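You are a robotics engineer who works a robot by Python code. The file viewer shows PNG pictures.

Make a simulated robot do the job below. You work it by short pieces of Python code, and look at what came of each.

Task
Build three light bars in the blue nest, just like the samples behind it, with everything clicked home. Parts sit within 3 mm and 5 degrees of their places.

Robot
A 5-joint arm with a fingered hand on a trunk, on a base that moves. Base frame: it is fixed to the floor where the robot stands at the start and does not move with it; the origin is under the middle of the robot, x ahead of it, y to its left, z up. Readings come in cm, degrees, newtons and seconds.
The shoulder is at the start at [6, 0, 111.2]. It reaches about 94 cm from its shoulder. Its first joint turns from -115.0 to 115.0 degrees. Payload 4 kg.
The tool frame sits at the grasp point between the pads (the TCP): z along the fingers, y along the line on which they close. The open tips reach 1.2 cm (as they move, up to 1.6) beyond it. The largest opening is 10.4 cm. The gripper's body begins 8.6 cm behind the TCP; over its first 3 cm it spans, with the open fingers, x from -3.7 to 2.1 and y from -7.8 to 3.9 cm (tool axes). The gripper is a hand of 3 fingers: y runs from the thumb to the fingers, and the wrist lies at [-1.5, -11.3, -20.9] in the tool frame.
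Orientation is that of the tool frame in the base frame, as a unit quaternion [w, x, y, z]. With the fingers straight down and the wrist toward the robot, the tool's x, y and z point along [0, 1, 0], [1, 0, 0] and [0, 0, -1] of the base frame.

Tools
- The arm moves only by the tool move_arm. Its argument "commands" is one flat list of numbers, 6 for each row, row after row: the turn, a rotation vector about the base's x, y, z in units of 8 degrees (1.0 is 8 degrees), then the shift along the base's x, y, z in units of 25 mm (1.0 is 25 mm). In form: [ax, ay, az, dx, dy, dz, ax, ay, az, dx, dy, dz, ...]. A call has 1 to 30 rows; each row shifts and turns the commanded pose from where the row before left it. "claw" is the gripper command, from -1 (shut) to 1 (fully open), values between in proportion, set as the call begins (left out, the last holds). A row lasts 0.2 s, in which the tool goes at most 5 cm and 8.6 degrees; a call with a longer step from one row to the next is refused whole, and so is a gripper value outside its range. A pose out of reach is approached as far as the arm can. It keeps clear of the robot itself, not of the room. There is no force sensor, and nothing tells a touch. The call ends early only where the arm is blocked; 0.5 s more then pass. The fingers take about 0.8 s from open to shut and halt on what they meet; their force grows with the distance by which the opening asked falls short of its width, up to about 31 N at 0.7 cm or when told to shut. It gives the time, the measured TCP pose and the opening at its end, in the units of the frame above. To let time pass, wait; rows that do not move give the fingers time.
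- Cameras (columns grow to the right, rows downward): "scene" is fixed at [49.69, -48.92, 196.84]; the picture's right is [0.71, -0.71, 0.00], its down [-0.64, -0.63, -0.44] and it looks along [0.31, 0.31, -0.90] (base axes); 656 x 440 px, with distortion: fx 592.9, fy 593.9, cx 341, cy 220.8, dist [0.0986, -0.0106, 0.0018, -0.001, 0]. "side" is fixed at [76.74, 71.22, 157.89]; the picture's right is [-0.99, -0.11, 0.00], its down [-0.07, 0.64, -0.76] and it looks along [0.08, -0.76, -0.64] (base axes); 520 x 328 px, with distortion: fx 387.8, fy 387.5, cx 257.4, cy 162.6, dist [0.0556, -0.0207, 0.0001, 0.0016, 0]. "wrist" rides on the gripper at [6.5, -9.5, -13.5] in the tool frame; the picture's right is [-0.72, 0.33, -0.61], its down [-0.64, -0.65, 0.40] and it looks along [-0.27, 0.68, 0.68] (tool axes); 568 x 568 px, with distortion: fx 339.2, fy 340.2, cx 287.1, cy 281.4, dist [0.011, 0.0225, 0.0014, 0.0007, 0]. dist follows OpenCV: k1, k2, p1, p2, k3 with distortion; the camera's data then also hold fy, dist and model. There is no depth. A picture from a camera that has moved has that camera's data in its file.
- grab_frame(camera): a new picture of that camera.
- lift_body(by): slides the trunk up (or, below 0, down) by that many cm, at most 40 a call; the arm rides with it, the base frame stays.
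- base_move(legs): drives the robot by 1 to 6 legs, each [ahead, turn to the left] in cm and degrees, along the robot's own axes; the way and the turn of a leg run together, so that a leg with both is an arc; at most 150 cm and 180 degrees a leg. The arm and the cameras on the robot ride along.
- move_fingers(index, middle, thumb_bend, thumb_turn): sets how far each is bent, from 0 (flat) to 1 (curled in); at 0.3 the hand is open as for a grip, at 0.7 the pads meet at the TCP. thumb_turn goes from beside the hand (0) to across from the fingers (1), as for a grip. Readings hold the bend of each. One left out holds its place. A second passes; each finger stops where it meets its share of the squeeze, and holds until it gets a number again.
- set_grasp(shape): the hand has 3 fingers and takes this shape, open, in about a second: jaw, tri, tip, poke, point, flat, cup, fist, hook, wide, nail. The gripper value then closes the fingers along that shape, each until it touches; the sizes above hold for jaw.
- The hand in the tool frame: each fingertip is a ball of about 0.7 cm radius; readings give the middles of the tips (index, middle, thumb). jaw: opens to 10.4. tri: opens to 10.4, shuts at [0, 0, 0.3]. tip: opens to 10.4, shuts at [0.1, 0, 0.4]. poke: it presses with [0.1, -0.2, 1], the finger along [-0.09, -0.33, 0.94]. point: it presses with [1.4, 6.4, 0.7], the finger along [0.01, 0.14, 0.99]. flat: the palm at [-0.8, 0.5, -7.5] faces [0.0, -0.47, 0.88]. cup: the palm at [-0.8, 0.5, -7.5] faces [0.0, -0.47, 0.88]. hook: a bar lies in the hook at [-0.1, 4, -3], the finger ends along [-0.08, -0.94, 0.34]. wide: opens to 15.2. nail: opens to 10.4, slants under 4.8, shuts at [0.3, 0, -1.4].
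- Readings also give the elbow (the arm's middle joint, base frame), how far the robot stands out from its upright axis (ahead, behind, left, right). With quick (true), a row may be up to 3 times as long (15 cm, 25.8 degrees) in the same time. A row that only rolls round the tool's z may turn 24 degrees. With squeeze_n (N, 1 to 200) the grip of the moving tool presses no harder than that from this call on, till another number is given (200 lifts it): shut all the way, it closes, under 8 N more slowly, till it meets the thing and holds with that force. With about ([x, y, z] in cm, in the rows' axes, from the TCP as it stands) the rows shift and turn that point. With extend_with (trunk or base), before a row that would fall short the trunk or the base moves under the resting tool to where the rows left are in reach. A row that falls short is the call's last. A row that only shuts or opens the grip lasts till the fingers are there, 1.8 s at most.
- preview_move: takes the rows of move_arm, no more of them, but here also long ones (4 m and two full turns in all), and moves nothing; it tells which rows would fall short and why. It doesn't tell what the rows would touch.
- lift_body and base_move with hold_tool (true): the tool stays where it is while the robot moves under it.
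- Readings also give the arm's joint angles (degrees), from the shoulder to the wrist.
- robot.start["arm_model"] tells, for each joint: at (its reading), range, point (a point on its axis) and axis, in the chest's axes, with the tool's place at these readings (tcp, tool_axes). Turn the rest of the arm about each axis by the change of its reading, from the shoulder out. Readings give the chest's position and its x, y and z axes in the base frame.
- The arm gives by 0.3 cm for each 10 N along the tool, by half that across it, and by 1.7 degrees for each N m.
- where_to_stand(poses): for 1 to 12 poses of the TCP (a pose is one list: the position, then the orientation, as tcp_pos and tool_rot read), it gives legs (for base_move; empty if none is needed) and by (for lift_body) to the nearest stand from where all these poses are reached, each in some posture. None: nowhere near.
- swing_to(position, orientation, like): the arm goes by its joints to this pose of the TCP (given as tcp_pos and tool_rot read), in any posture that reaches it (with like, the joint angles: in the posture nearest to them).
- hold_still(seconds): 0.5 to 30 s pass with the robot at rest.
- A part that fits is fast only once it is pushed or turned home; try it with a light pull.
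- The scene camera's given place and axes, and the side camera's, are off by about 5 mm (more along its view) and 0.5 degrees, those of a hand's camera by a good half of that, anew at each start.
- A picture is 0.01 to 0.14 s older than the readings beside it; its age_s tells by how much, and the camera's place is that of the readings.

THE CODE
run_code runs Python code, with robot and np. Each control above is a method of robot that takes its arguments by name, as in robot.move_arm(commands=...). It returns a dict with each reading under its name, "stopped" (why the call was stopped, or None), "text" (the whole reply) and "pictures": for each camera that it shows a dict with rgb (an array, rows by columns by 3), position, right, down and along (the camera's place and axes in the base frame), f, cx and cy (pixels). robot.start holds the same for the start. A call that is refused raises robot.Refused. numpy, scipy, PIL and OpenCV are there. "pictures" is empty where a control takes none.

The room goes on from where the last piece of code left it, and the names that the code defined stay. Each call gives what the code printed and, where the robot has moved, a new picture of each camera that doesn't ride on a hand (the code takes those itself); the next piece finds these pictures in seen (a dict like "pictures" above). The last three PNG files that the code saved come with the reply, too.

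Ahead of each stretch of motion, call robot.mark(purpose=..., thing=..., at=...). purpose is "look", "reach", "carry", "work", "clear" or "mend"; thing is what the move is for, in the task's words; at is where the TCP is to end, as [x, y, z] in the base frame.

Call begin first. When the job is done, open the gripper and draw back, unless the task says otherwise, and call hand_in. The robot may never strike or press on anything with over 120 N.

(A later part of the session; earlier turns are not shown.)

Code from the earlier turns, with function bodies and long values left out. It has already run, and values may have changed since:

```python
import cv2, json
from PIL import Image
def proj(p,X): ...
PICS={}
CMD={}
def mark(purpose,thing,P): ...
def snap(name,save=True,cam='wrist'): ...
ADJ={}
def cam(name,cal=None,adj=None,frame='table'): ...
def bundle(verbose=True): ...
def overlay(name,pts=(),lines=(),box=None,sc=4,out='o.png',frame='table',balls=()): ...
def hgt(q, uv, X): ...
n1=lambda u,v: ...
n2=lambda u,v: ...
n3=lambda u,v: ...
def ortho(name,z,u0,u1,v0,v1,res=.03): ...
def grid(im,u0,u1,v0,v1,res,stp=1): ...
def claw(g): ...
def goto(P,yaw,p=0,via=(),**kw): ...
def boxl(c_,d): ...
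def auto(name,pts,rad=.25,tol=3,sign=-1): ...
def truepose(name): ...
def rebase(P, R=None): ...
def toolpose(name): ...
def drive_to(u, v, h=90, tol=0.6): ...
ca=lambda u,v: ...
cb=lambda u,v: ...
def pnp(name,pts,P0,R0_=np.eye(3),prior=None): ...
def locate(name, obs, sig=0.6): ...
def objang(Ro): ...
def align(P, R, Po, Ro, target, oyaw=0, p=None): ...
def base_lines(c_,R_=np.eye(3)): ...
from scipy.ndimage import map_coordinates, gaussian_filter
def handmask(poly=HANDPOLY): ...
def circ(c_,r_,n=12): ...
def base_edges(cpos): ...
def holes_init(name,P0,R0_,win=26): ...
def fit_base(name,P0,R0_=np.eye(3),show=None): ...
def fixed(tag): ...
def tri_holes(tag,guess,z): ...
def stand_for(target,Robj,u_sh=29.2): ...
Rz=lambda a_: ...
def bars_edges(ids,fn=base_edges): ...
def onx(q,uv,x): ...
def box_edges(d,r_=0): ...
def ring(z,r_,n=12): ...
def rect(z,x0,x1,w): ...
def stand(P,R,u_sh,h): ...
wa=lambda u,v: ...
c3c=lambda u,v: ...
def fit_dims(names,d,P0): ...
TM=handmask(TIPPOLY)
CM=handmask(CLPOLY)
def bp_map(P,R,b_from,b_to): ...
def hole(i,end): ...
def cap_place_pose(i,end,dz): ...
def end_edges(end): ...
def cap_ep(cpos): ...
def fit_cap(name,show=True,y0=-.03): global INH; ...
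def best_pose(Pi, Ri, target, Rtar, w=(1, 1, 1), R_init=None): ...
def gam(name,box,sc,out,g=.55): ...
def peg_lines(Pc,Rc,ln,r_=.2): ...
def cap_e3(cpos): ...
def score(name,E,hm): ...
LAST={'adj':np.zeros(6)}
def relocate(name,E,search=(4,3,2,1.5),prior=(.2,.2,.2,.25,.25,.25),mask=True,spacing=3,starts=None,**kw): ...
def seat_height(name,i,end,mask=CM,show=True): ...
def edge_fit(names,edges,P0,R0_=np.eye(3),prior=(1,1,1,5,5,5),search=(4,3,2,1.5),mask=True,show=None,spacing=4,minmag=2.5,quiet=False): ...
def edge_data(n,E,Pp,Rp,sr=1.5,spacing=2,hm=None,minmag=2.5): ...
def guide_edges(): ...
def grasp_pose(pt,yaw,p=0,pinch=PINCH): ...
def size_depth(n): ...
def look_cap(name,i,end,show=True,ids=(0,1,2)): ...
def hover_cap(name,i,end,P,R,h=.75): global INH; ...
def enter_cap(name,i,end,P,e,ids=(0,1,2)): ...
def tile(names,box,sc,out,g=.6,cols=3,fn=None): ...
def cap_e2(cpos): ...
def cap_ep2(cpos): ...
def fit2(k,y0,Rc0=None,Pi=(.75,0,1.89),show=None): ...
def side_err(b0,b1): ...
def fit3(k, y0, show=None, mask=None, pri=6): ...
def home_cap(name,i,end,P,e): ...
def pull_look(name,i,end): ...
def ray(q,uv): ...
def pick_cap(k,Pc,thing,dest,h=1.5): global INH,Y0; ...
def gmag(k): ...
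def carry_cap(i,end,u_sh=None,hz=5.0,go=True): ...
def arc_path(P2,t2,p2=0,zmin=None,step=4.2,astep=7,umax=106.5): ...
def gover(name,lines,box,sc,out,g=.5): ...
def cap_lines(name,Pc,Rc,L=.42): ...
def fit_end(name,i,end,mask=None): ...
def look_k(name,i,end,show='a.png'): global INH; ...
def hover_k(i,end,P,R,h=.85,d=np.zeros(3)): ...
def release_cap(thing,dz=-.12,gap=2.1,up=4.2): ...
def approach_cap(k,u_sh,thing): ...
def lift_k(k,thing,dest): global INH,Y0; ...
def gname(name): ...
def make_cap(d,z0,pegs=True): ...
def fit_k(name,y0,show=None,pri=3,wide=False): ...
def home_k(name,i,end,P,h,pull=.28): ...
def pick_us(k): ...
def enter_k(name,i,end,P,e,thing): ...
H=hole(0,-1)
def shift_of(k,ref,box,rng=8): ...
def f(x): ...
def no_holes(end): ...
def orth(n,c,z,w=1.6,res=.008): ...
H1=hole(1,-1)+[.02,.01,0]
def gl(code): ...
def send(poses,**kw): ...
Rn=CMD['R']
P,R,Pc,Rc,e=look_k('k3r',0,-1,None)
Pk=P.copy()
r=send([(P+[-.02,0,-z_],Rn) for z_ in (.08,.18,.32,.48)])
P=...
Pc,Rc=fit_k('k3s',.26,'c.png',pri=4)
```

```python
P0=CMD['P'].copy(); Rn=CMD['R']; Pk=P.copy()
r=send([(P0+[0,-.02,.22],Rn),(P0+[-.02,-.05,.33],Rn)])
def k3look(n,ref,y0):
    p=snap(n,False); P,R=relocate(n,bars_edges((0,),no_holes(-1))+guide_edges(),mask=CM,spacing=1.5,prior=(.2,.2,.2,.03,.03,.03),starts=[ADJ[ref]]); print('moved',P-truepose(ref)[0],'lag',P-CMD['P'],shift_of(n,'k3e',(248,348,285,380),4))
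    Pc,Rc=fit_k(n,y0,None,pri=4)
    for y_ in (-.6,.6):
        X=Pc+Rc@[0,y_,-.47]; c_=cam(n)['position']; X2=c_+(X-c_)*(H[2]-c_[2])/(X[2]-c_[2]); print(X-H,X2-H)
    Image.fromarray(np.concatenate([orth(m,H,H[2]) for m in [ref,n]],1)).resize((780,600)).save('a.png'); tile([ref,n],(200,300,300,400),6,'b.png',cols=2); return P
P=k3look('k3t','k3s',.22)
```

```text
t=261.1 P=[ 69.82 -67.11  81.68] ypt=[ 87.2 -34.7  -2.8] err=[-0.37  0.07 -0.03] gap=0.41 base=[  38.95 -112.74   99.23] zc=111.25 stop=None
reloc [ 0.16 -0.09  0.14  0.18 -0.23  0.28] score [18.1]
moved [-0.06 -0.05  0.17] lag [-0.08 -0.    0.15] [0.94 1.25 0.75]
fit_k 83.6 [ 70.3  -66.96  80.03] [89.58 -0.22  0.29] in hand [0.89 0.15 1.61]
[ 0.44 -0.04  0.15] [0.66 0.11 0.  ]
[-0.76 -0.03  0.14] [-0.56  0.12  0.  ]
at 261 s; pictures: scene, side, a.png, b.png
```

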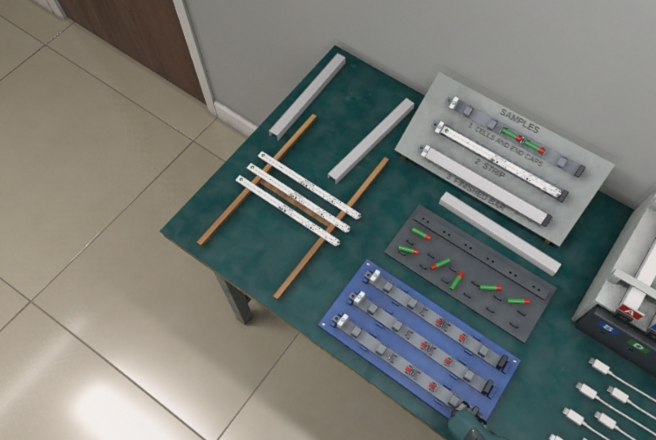

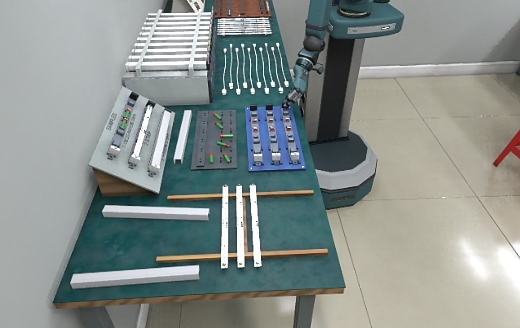

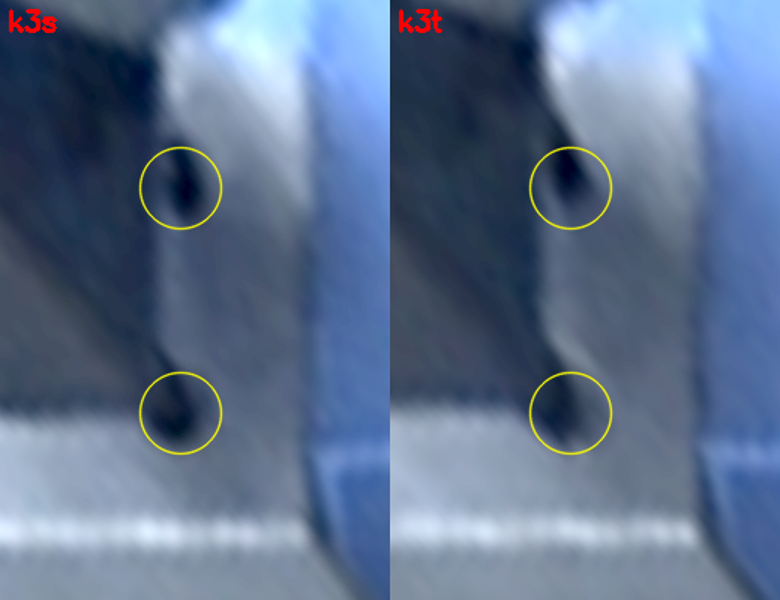

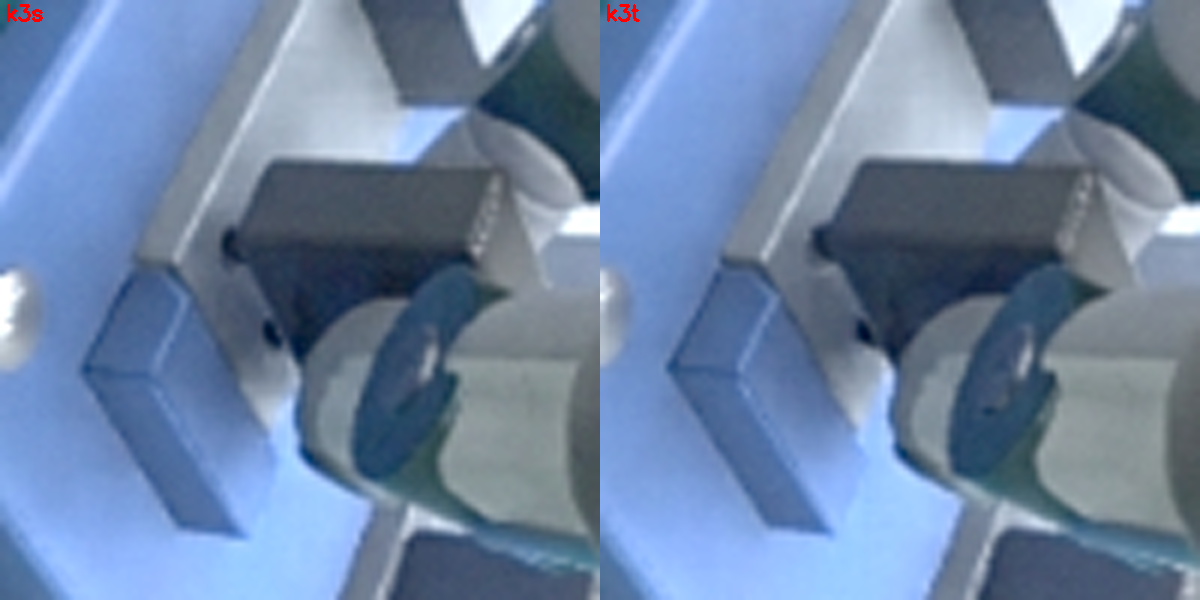

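```python
def reg(ref,n,box,mask=None):
    x0,y0,x1,y1=box; A=np.log(PICS[ref]['rgb'].astype(float).mean(2)+15); Bm=np.log(PICS[n]['rgb'].astype(float).mean(2)+15)
    hp=lambda Z:gaussian_filter(Z,.7)-gaussian_filter(Z,2.5); A,Bm=hp(A),hp(Bm); yy,xx=np.mgrid[y0:y1,x0:x1]
    m_=np.ones(yy.shape,bool) if mask is None else mask(xx,yy); a_=A[yy,xx][m_]; yy,xx=yy[m_],xx[m_]; best=(-1,0,0)
    for st_,rg in ((.5,12),(.1,.6)):
        c0=best[1:]
        for dx in np.arange(-rg,rg+.01,st_)+c0[0]:
            for dy in np.arange(-rg,rg+.01,st_)+c0[1]:
                c_=np.corrcoef(a_,map_coordinates(Bm,[yy+dy,xx+dx],order=1))[0,1]
                if c_>best[0]: best=(c_,dx,dy)
    return np.array(best)
hp_=proj(cam('k3p'),np.array([H+[-.6,0,0],H+[.6,0,0]])); cp_=proj(cam('k3p'),H+[-1.3,-.7,0])[0]; print(hp_,cp_)
bx=(int(cp_[0])-9,int(cp_[1])-14,int(cp_[0])+8,int(cp_[1])+12)
ims=[]
for n in ['k3p','k3r','k3q','k3s','k3t']:
    s_=reg('k3p',n,bx); pr_=proj(cam(n),np.array([H+[-.6,0,0],H+[-1.3,-.7,0]]))-[hp_[0],cp_]; print(n,s_,'by pose',pr_.ravel())
    M=np.float32([[16,0,-(225+s_[1])*16+7.5],[0,16,-(329+s_[2])*16+7.5]]); im=cv2.warpAffine(PICS[n]['rgb'],M,(19*16,32*16),flags=cv2.INTER_CUBIC).astype(float)/255
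    im=(np.clip(im/np.percentile(im,98),0,1)**.7*255).astype(np.uint8).copy()
    for u_ in (-.6,.6):
        uv=(proj(cam('k3p'),np.array(circ(H+[u_,0,0],.22)))-[225,329]+.5)*16-.5; cv2.polylines(im,[np.round(uv*16).astype(np.int32)],True,(255,255,0),1,cv2.LINE_AA,4)
    cv2.putText(im,n,(5,20),0,.6,(255,0,0),2); ims.append(im)
Image.fromarray(np.concatenate(ims,1)).save('a.png')
```

```text
[[231.62 337.39]
 [238.88 351.19]] [221.63 339.28]
k3p [1. 0. 0.] by pose [0. 0. 0. 0.]
k3r [0.85 2.7  2.3 ] by pose [2.85 2.56 2.93 2.63]
k3q [0.95 6.   0.6 ] by pose [5.59 1.11 5.86 1.12]
k3s [0.86 6.6  2.4 ] by pose [6.06 3.49 6.35 3.62]
k3t [0.89 4.6  2.2 ] by pose [4.09 3.18 4.27 3.3 ]
at 261 s; pictures: a.png
```

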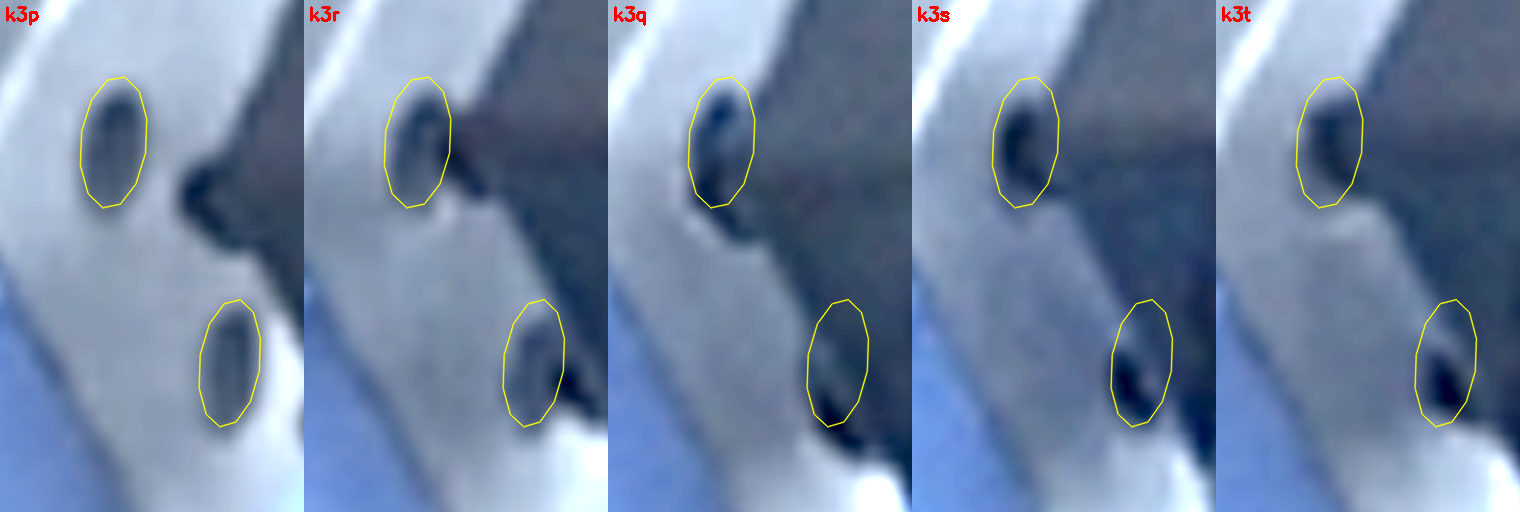

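```python
P0=CMD['P'].copy(); Rn=CMD['R']; Pk=P.copy()
r=send([(P0+d_,Rn) for d_ in ([.03,.02,-.15],[.12,.08,-.24],[.15,-.04,-.28],[.03,-.12,-.32],[-.08,-.04,-.35],[.02,0,-.4])])
p=snap('k3u',False); print(reg('k3p','k3u',bx))
tile(['k3s','k3u'],(200,300,300,400),6,'b.png',cols=2)
```

```text
t=262.6 P=[ 69.87 -67.15  81.64] ypt=[ 87.2 -34.7  -3.1] err=[-0.33  0.03  0.33] gap=0.41 base=[  39.04 -112.68   99.23] zc=111.24 stop=None
[0.84 7.7  2.7 ]
at 263 s; pictures: scene, side, b.png
```

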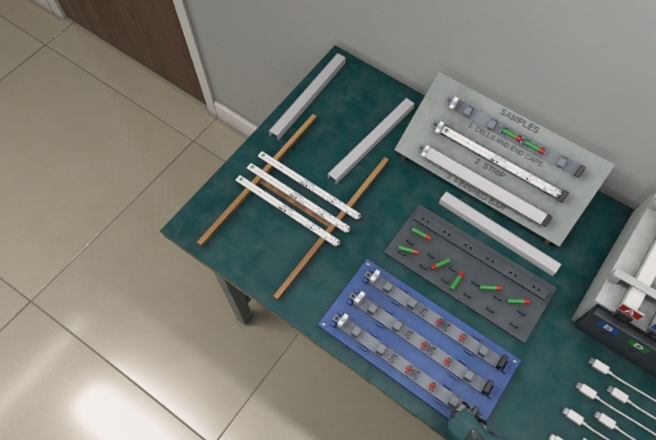

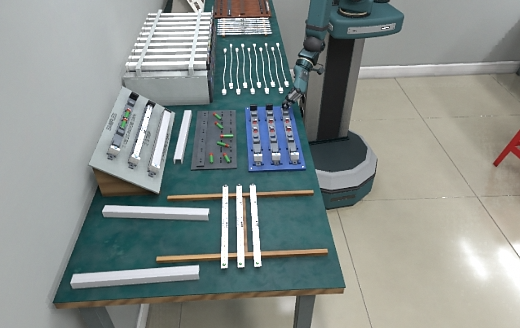

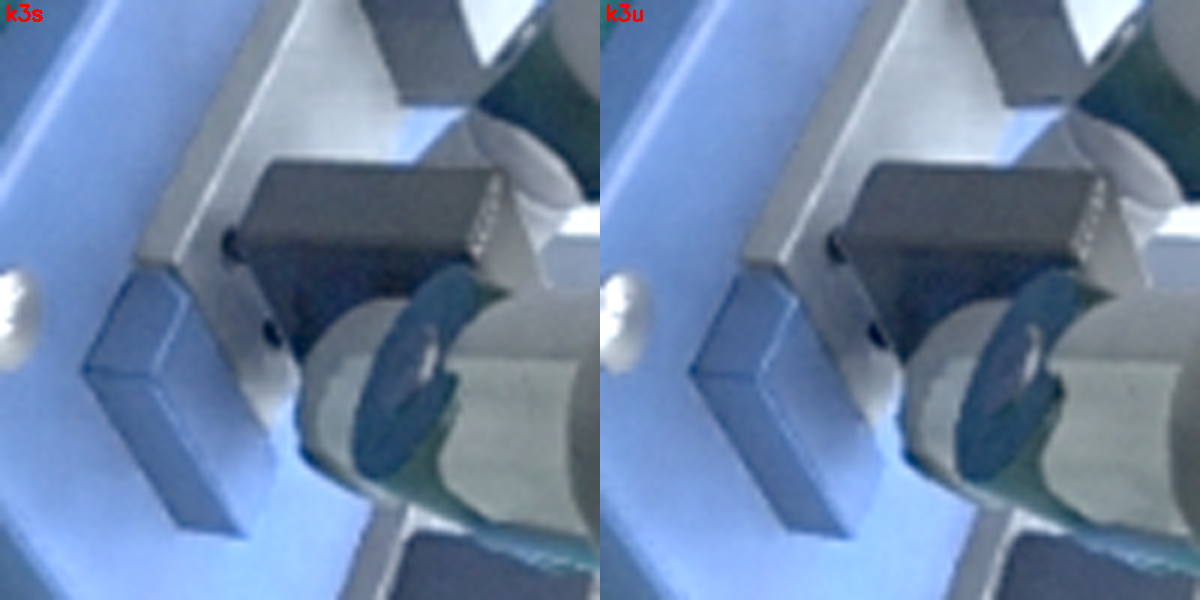

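```python
def regtile(ref,names,Hh,out):
    cp_=proj(cam(ref),Hh+[-1.3,-.7,0])[0]; bx=(int(cp_[0])-9,int(cp_[1])-14,int(cp_[0])+8,int(cp_[1])+12); ox,oy=int(cp_[0])+3,int(cp_[1])-20; ims=[]
    for n in names:
        s_=reg(ref,n,bx); print(n,s_,'tool',truepose(n)[0]-truepose(ref)[0],'read',toolpose(n)[0]-toolpose(ref)[0])
        M=np.float32([[14,0,-(ox+s_[1])*14+6.5],[0,14,-(oy+s_[2])*14+6.5]]); im=cv2.warpAffine(PICS[n]['rgb'],M,(24*14,42*14),flags=cv2.INTER_CUBIC).astype(float)/255
        im=(np.clip(im/np.percentile(im,98),0,1)**.7*255).astype(np.uint8).copy()
        for u_ in (-.6,.6):
            uv=(proj(cam(ref),np.array(circ(Hh+[u_,0,0],.22)))-[ox,oy]+.5)*14-.5; cv2.polylines(im,[np.round(uv*16).astype(np.int32)],True,(255,255,0),1,cv2.LINE_AA,4)
        cv2.putText(im,n,(5,20),0,.6,(255,0,0),2); ims.append(im)
    Image.fromarray(np.concatenate(ims,1)).save(out)
regtile('k2f',['k2f','k2g','k2h','k2i'],H1,'a.png')
regtile('k3p',['k3p','k3r','k3s','k3u'],H,'b.png')
regtile('k1e',['k1e','k1f','k1g'],hole(2,-1)+[0,-.03,0],'c.png')
```

```text
k2f [1. 0. 0.] tool [0. 0. 0.] read [0. 0. 0.]
k2g [0.78 4.9  0.3 ] tool [ 0.02  0.05 -0.36] read [-0.01  0.12 -0.41]
k2h [0.5 9.6 1.1] tool [-0.04  0.12 -0.69] read [-0.13  0.23 -0.65]
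k2i [0.72 8.5  1.3 ] tool [ 0.02  0.18 -0.6 ] read [-0.04  0.2  -0.59]
k3p [1. 0. 0.] tool [0. 0. 0.] read [0. 0. 0.]
k3r [0.85 2.7  2.3 ] tool [-0.13  0.06 -0.15] read [-0.08  0.12 -0.15]
k3s [0.86 6.6  2.4 ] tool [-0.19  0.05 -0.32] read [-0.1   0.11 -0.38]
k3u [0.84 7.7  2.7 ] tool [-0.41  0.11 -0.35] read [-0.11  0.11 -0.37]
k1e [1. 0. 0.] tool [0. 0. 0.] read [0. 0. 0.]
k1f [ 0.78 11.5  -0.1 ] tool [ 0.02  0.08 -0.86] read [-0.02  0.15 -0.74]
k1g [0.64 8.   0.8 ] tool [ 0.01  0.14 -0.63] read [ 0.02  0.04 -0.61]
at 263 s; pictures: a.png, b.png, c.png
```

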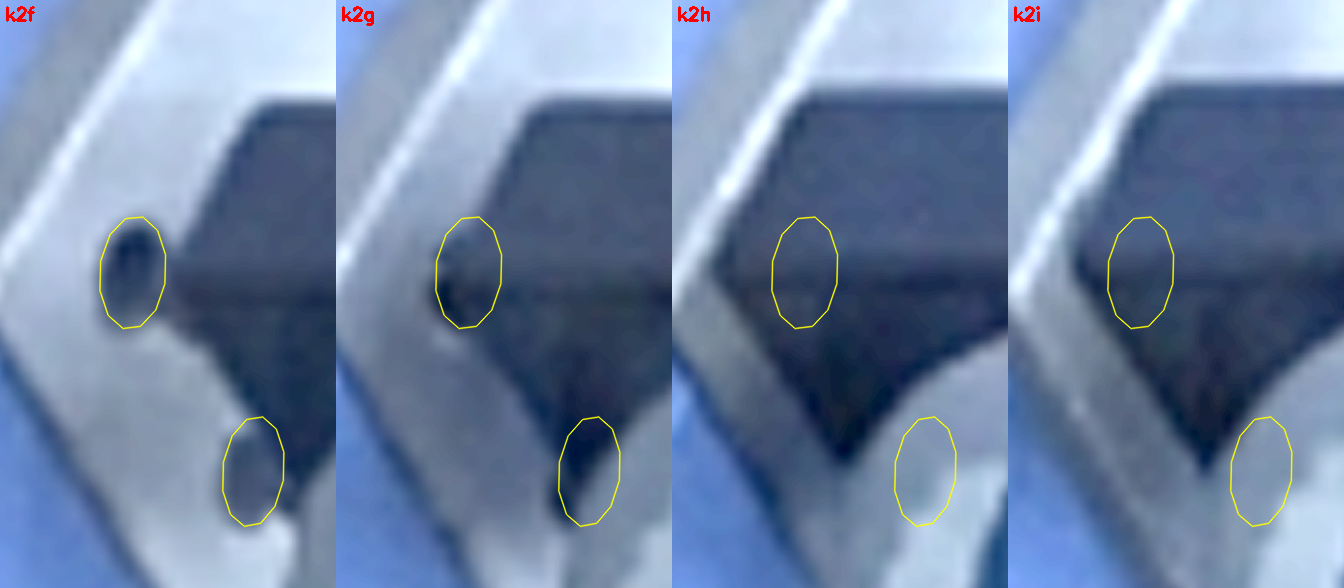

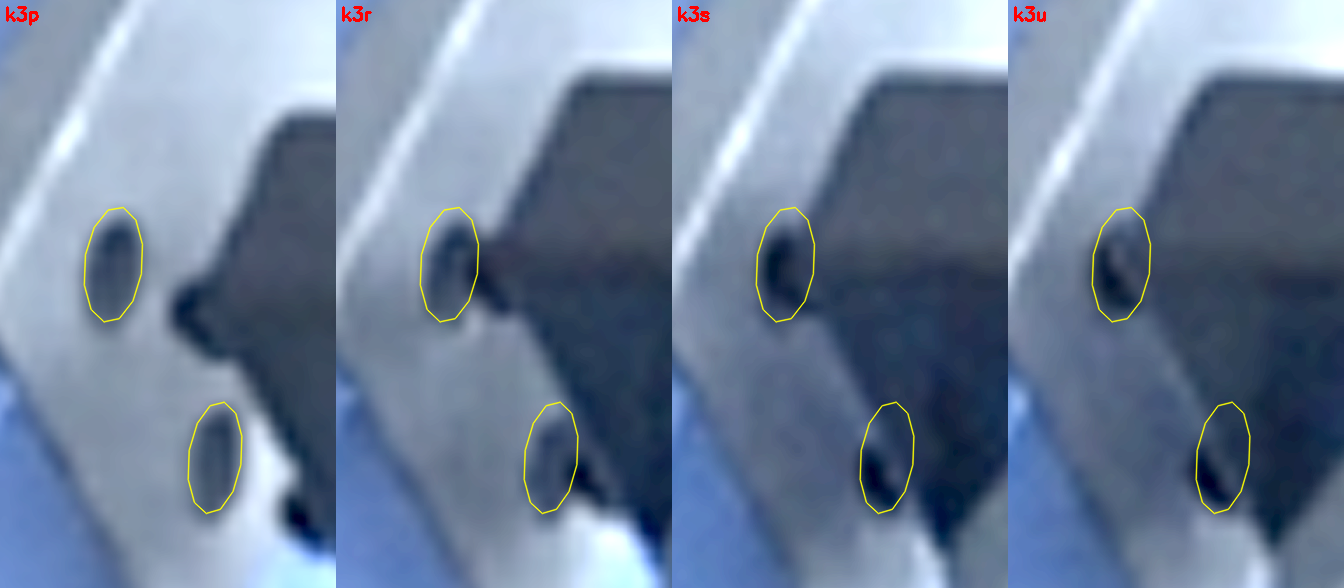

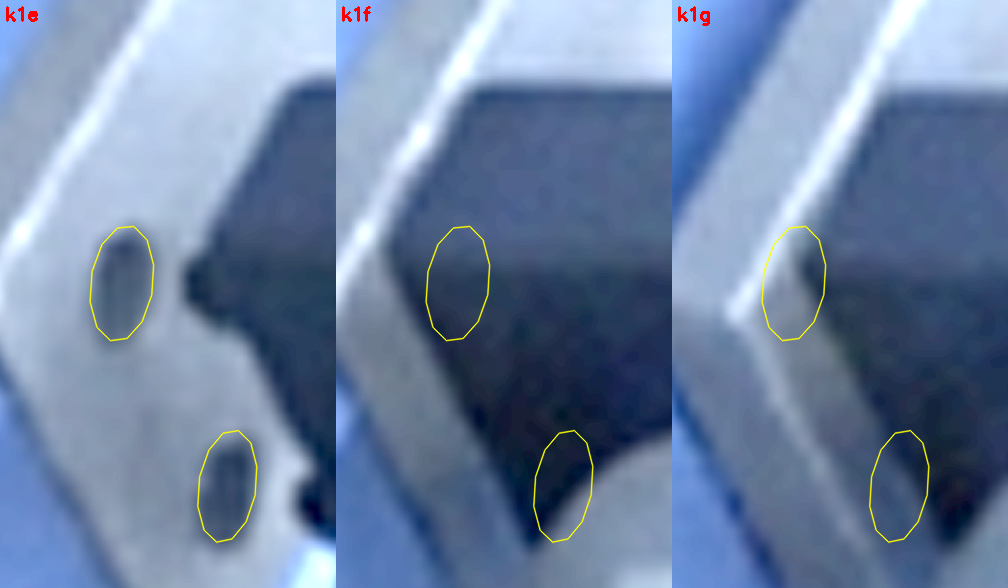

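```python
P0=CMD['P'].copy(); Rn=CMD['R']
r=send([(P0+[0,0,.3],Rn),(P0+[.07,.07,.46],Rn),(P0+[.08,.08,.46],Rn)])
p=snap('k3v',False)
r=send([(P0+[.08,.08,z_],Rn) for z_ in (.36,.22,.05)])
p=snap('k3w',False)
regtile('k3p',['k3r','k3u','k3v','k3w'],H,'b.png')
```

```text
t=263.3 P=[ 69.92 -67.02  81.8 ] ypt=[ 87.2 -34.7  -2.8] err=[-0.36  0.09  0.03] gap=0.41 base=[  38.88 -112.74   99.23] zc=111.19 stop=None
t=264.2 P=[ 69.88 -66.98  81.29] ypt=[ 87.2 -34.8  -2.9] err=[-0.41  0.13 -0.07] gap=0.41 base=[  38.89 -112.74   99.23] zc=111.2 stop=None
k3r [0.85 2.7  2.3 ] tool [-0.13  0.06 -0.15] read [-0.08  0.12 -0.15]
k3u [0.84 7.7  2.7 ] tool [-0.41  0.11 -0.35] read [-0.11  0.11 -0.37]
k3v [0.9 4.2 1.9] tool [-0.34  0.17 -0.19] read [-0.04  0.17 -0.22]
k3w [ 0.63 10.4   2.  ] tool [-0.41  0.22 -0.69] read [-0.12  0.22 -0.72]
at 264 s; pictures: scene, side, b.png
```

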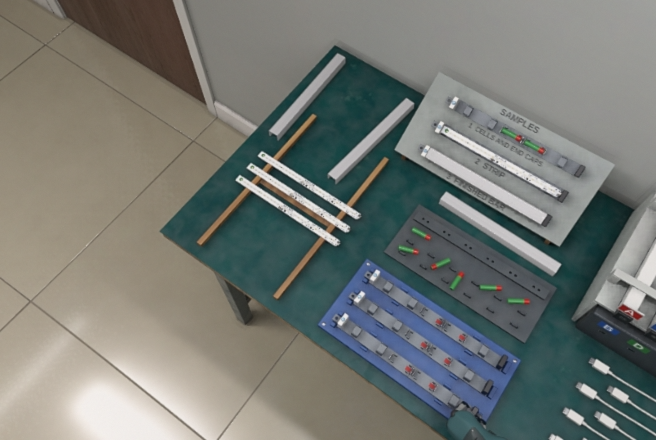

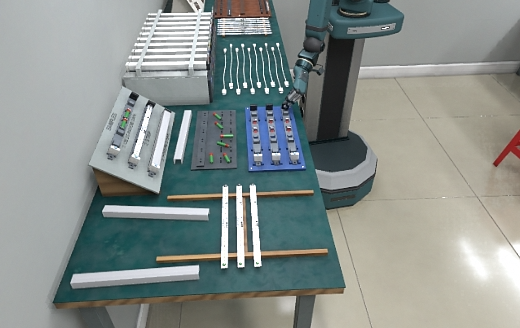

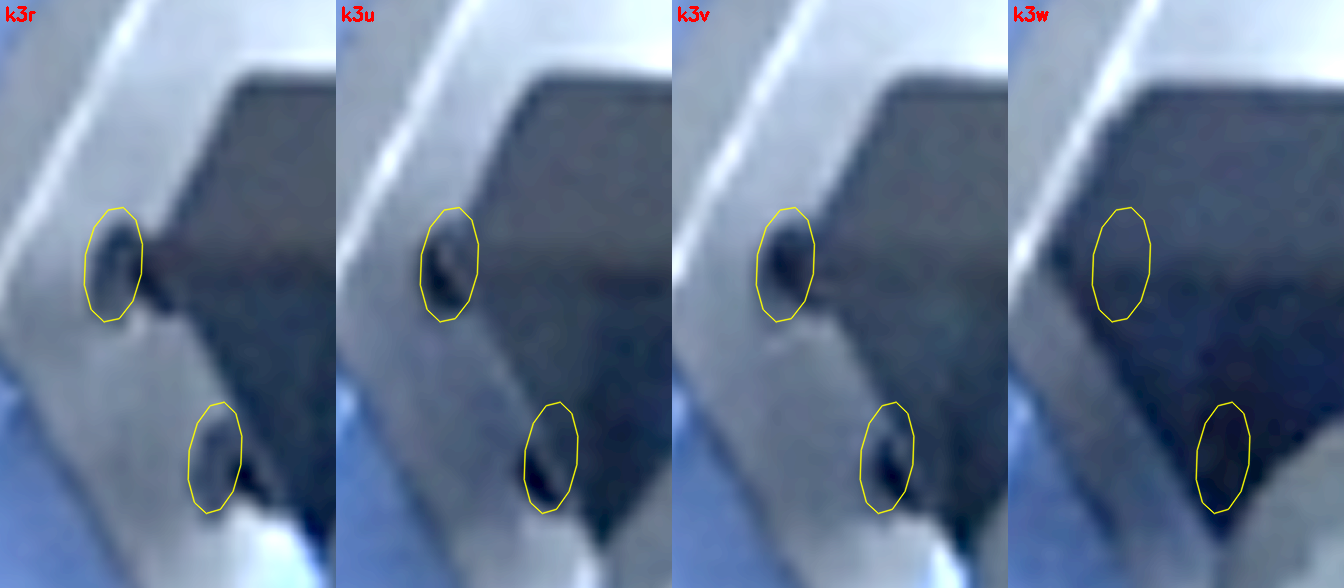

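```python
Ps=CMD['P']-[0,0,.08]; Rn=CMD['R']; mark('work','third black end cap',Ps)
r=send([(Ps-[0,0,z_],Rn) for z_ in (.25,.6,.9,.9)]+[(Ps+[0,0,z_],Rn) for z_ in (-.3,.33)],squeeze_n=28)
p=snap('k3x',False)
tile(['k3w','k3x'],(200,300,300,400),6,'a.png',cols=2)
```

```text
t=266.4 P=[ 69.9  -67.04  81.59] ypt=[ 87.2 -34.7  -3. ] err=[-0.38  0.07 -0.02] gap=0.31 base=[  38.9  -112.76   99.23] zc=111.2 stop=None
at 266 s; pictures: scene, side, a.png
```

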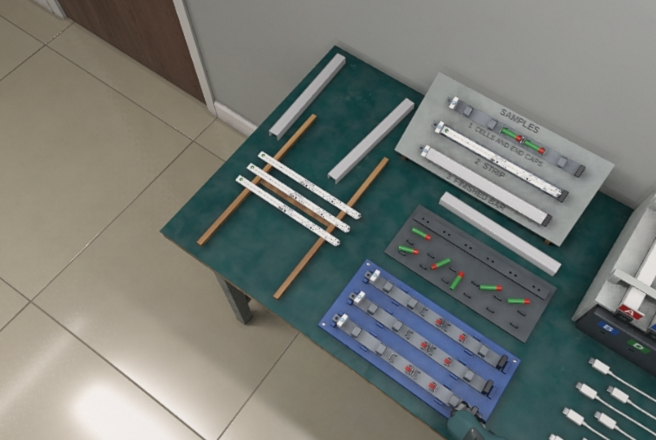

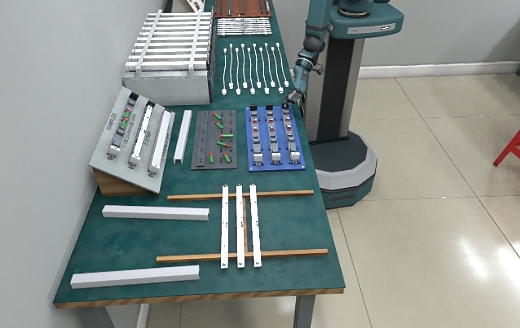

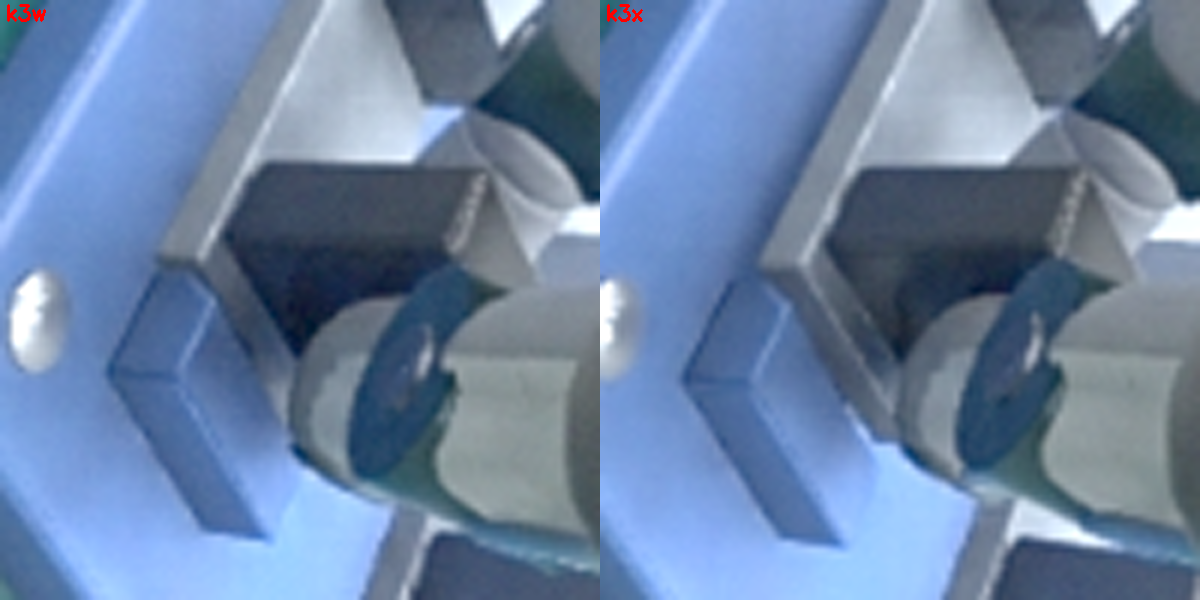

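```python
r=release_cap('third black end cap',dz=-.3,gap=1.7,up=5)
p=snap('k3y',False); LAST['adj']=np.array([.25,-.05,-.03,.2,-.25,.2])
P,R=relocate('k3y',bars_edges((0,1,2),no_holes(-1))+guide_edges(),mask=TM,spacing=2,prior=(.3,.3,.3,.15,.15,.15))
fixed('n2')
Image.fromarray(PICS['k3y']['rgb']).resize((1136,1136),Image.BICUBIC).save('a.png')
for n in PICS:
    if PICS[n]['cam']=='wrist' and not n.endswith('_g'):
        q=cam(n); X=np.array([[96.95,-39.35,79],[92.05,-39.2,79],[93.4,-46.5,79],[92.1,-51.3,79],[94.9,-57.7,79],[95.7,-63.8,79]]); uv=proj(q,X); dd=(X-q['position'])@q['along']
        ok=(uv>10).all(1)&(uv<558).all(1)&(dd>3); ok[ok]&=TM[uv[ok,1].astype(int),uv[ok,0].astype(int)]==0
        if ok.any() and n[-1] in 'abcdhjy': print(n,np.round(q['position']),np.where(ok,np.linalg.norm(X-q['position'],axis=1),0).round())
```

```text
t=267.1 P=[ 70.07 -67.11  81.32] ypt=[ 87.2 -34.8  -3. ] err=[-0.21  0.    0.01] gap=0.33 base=[  38.89 -112.77   99.23] zc=111.21 stop=None
t=268.4 P=[ 69.89 -67.04  81.28] ypt=[ 87.2 -34.7  -3. ] err=[-0.4   0.06 -0.03] gap=1.49 base=[  38.88 -112.75   99.24] zc=111.2 stop=None
t=269.5 P=[ 69.75 -66.87  86.1 ] ypt=[ 87.4 -34.7  -2.8] err=[-0.53  0.24 -0.21] gap=1.49 base=[  38.88 -112.73   99.23] zc=111.2 stop=None
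reloc [ 0.18 -0.02  0.05 -0.01  0.05 -0.02] score [17.9 18.1 17.9 17.9 17.9 17.9 17.9 17.9]
w1a [ 91. -26.  94.] [21. 20. 25.  0. 35.  0.]
w1b [ 91. -26.  90.] [18. 17.  0.  0.  0.  0.]
w1c [ 91. -26.  94.] [21. 20. 25.  0.  0.  0.]
w1d [ 70. -47.  94.] [32. 28.  0.  0.  0.  0.]
w1h [ 70. -47.  90.] [31. 26.  0.  0.  0.  0.]
w1j [ 69. -47.  90.] [31. 26.  0.  0.  0.  0.]
w2a [ 91. -32.  93.] [17.  0. 21.  0. 30. 35.]
w2b [ 91. -32.  90.] [15. 14. 19.  0. 29.  0.]
w2c [ 91. -32.  94.] [18.  0. 21. 25. 30. 36.]
w2d [ 63. -47.  93.] [37. 33.  0.  0.  0.  0.]
w2h [ 63. -47.  90.] [36. 32.  0.  0.  0.  0.]
w2j [ 63. -47.  90.] [36. 32.  0.  0.  0.  0.]
w3a [ 91. -37.  93.] [16.  0. 17. 20. 25. 31.]
w3b [ 91. -37.  90.] [13.  0. 15. 18. 24. 30.]
w3c [ 91. -37.  93.] [ 0.  0. 17. 20. 25. 31.]
w3d [ 58. -46.  92.] [41. 37.  0.  0.  0.  0.]
w3h [ 58. -47.  90.] [41. 37.  0.  0.  0.  0.]
k1a [ 91. -42.  93.] [ 0.  0.  0. 17. 21. 26.]
k1b [ 91. -42.  90.] [ 0.  0.  0. 14. 19. 24.]
k1c [ 91. -42.  93.] [ 0.  0.  0. 17. 21. 26.]
k1d [ 69. -76.  94.] [49. 46. 41. 37. 35.  0.]
k1h [ 69. -77.  94.] [ 0. 46. 41.  0. 35.  0.]
k2a [ 91. -48.  93.] [ 0.  0.  0.  0. 18. 22.]
k2b [ 91. -47.  90.] [ 0.  0.  0.  0. 15. 20.]
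k2c [ 91. -47.  93.] [ 0.  0.  0.  0. 18. 22.]
k2d [ 64. -79.  95.] [ 0.  0.  0.  0.  0. 38.]
k2h [ 64. -77.  90.] [ 0.  0.  0.  0.  0. 36.]
k2j [ 64. -77.  95.] [ 0.  0.  0.  0.  0. 38.]
k3a [ 91. -53.  92.] [ 0.  0.  0.  0.  0. 18.]
k3b [ 91. -53.  89.] [ 0.  0.  0.  0. 12. 16.]
k3c [ 91. -52.  93.] [ 0.  0.  0.  0. 15. 18.]
k3d [ 58. -75.  94.] [ 0.  0.  0.  0.  0. 42.]
k3h [ 57. -76.  89.] [ 0.  0.  0.  0.  0. 42.]
k3j [ 57. -77.  89.] [ 0.  0.  0.  0.  0. 42.]
k3y [ 57. -76.  93.] [ 0.  0.  0.  0.  0. 43.]
at 269 s; pictures: scene, side, a.png
```

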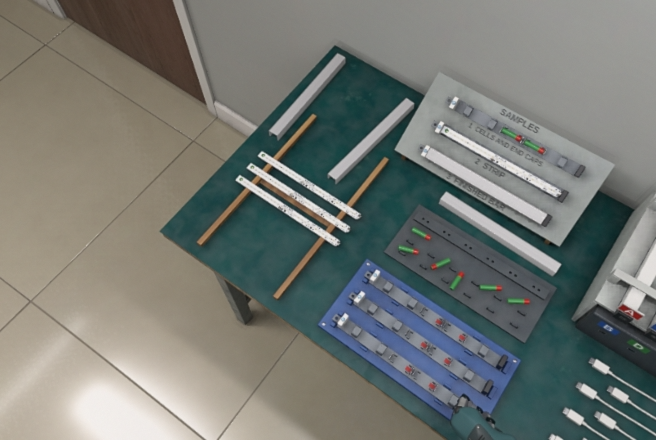

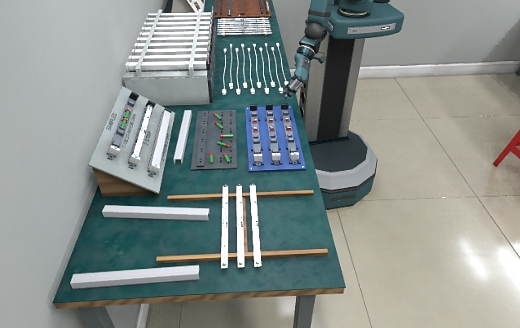

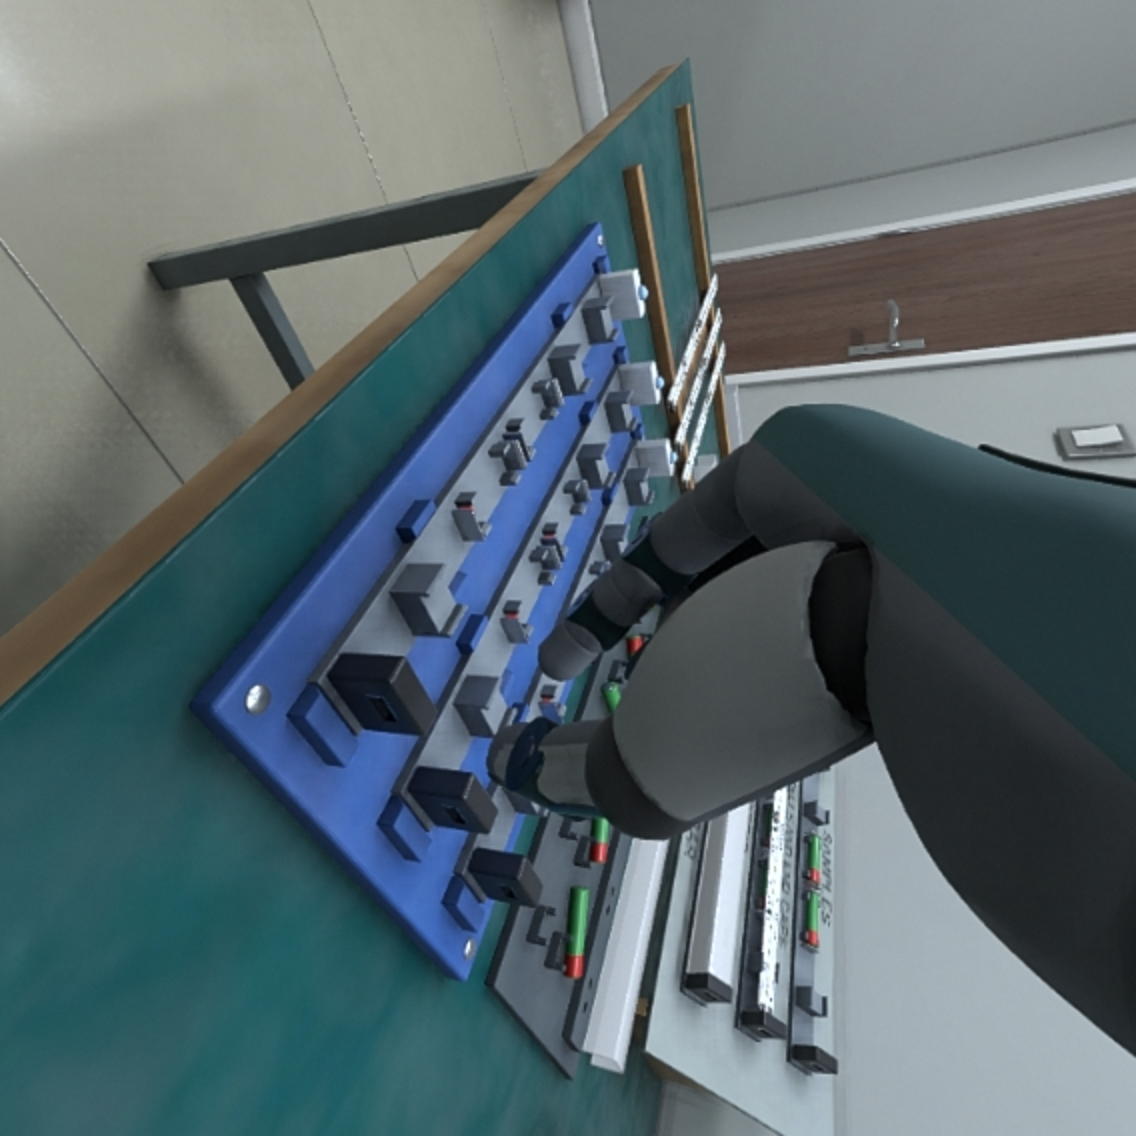

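```python
def omap(n,z,u0,u1,v0,v1,res=.03,g=.6):
    im=ortho(n,z,u0,u1,v0,v1,res).astype(float)/255; im=(np.clip(im/np.percentile(im,98),0,1)**g*255).astype(np.uint8).copy()
    for u_ in range(int(np.ceil(u0)),int(u1)+1):
        if u_%2==0: y=int((u1-u_)/res); cv2.line(im,(0,y),(8,y),(255,255,0),1); cv2.putText(im,str(u_),(10,y+4),0,.4,(255,255,0),1)
    for v_ in range(int(np.ceil(v0)),int(v1)+1):
        if v_%2==0: x=int((v1-v_)/res); cv2.line(im,(x,0),(x,8),(255,255,0),1); cv2.putText(im,str(v_),(x-14,20),0,.4,(255,255,0),1)
    cv2.putText(im,n,(40,45),0,.6,(255,0,0),2); return im
Image.fromarray(np.concatenate([omap(n,79.0,88,101,-69,-34,.025) for n in ['w1a','w3a']],0)).save('a.png')
Image.fromarray(np.concatenate([omap(n,79.0,88,101,-69,-34,.025) for n in ['k2a','k1d']],0)).save('b.png')
Image.fromarray(PICS['w3a']['rgb']).resize((1136,1136),Image.BICUBIC).save('c.png')
```

```text
at 269 s; pictures: a.png, b.png, c.png
```

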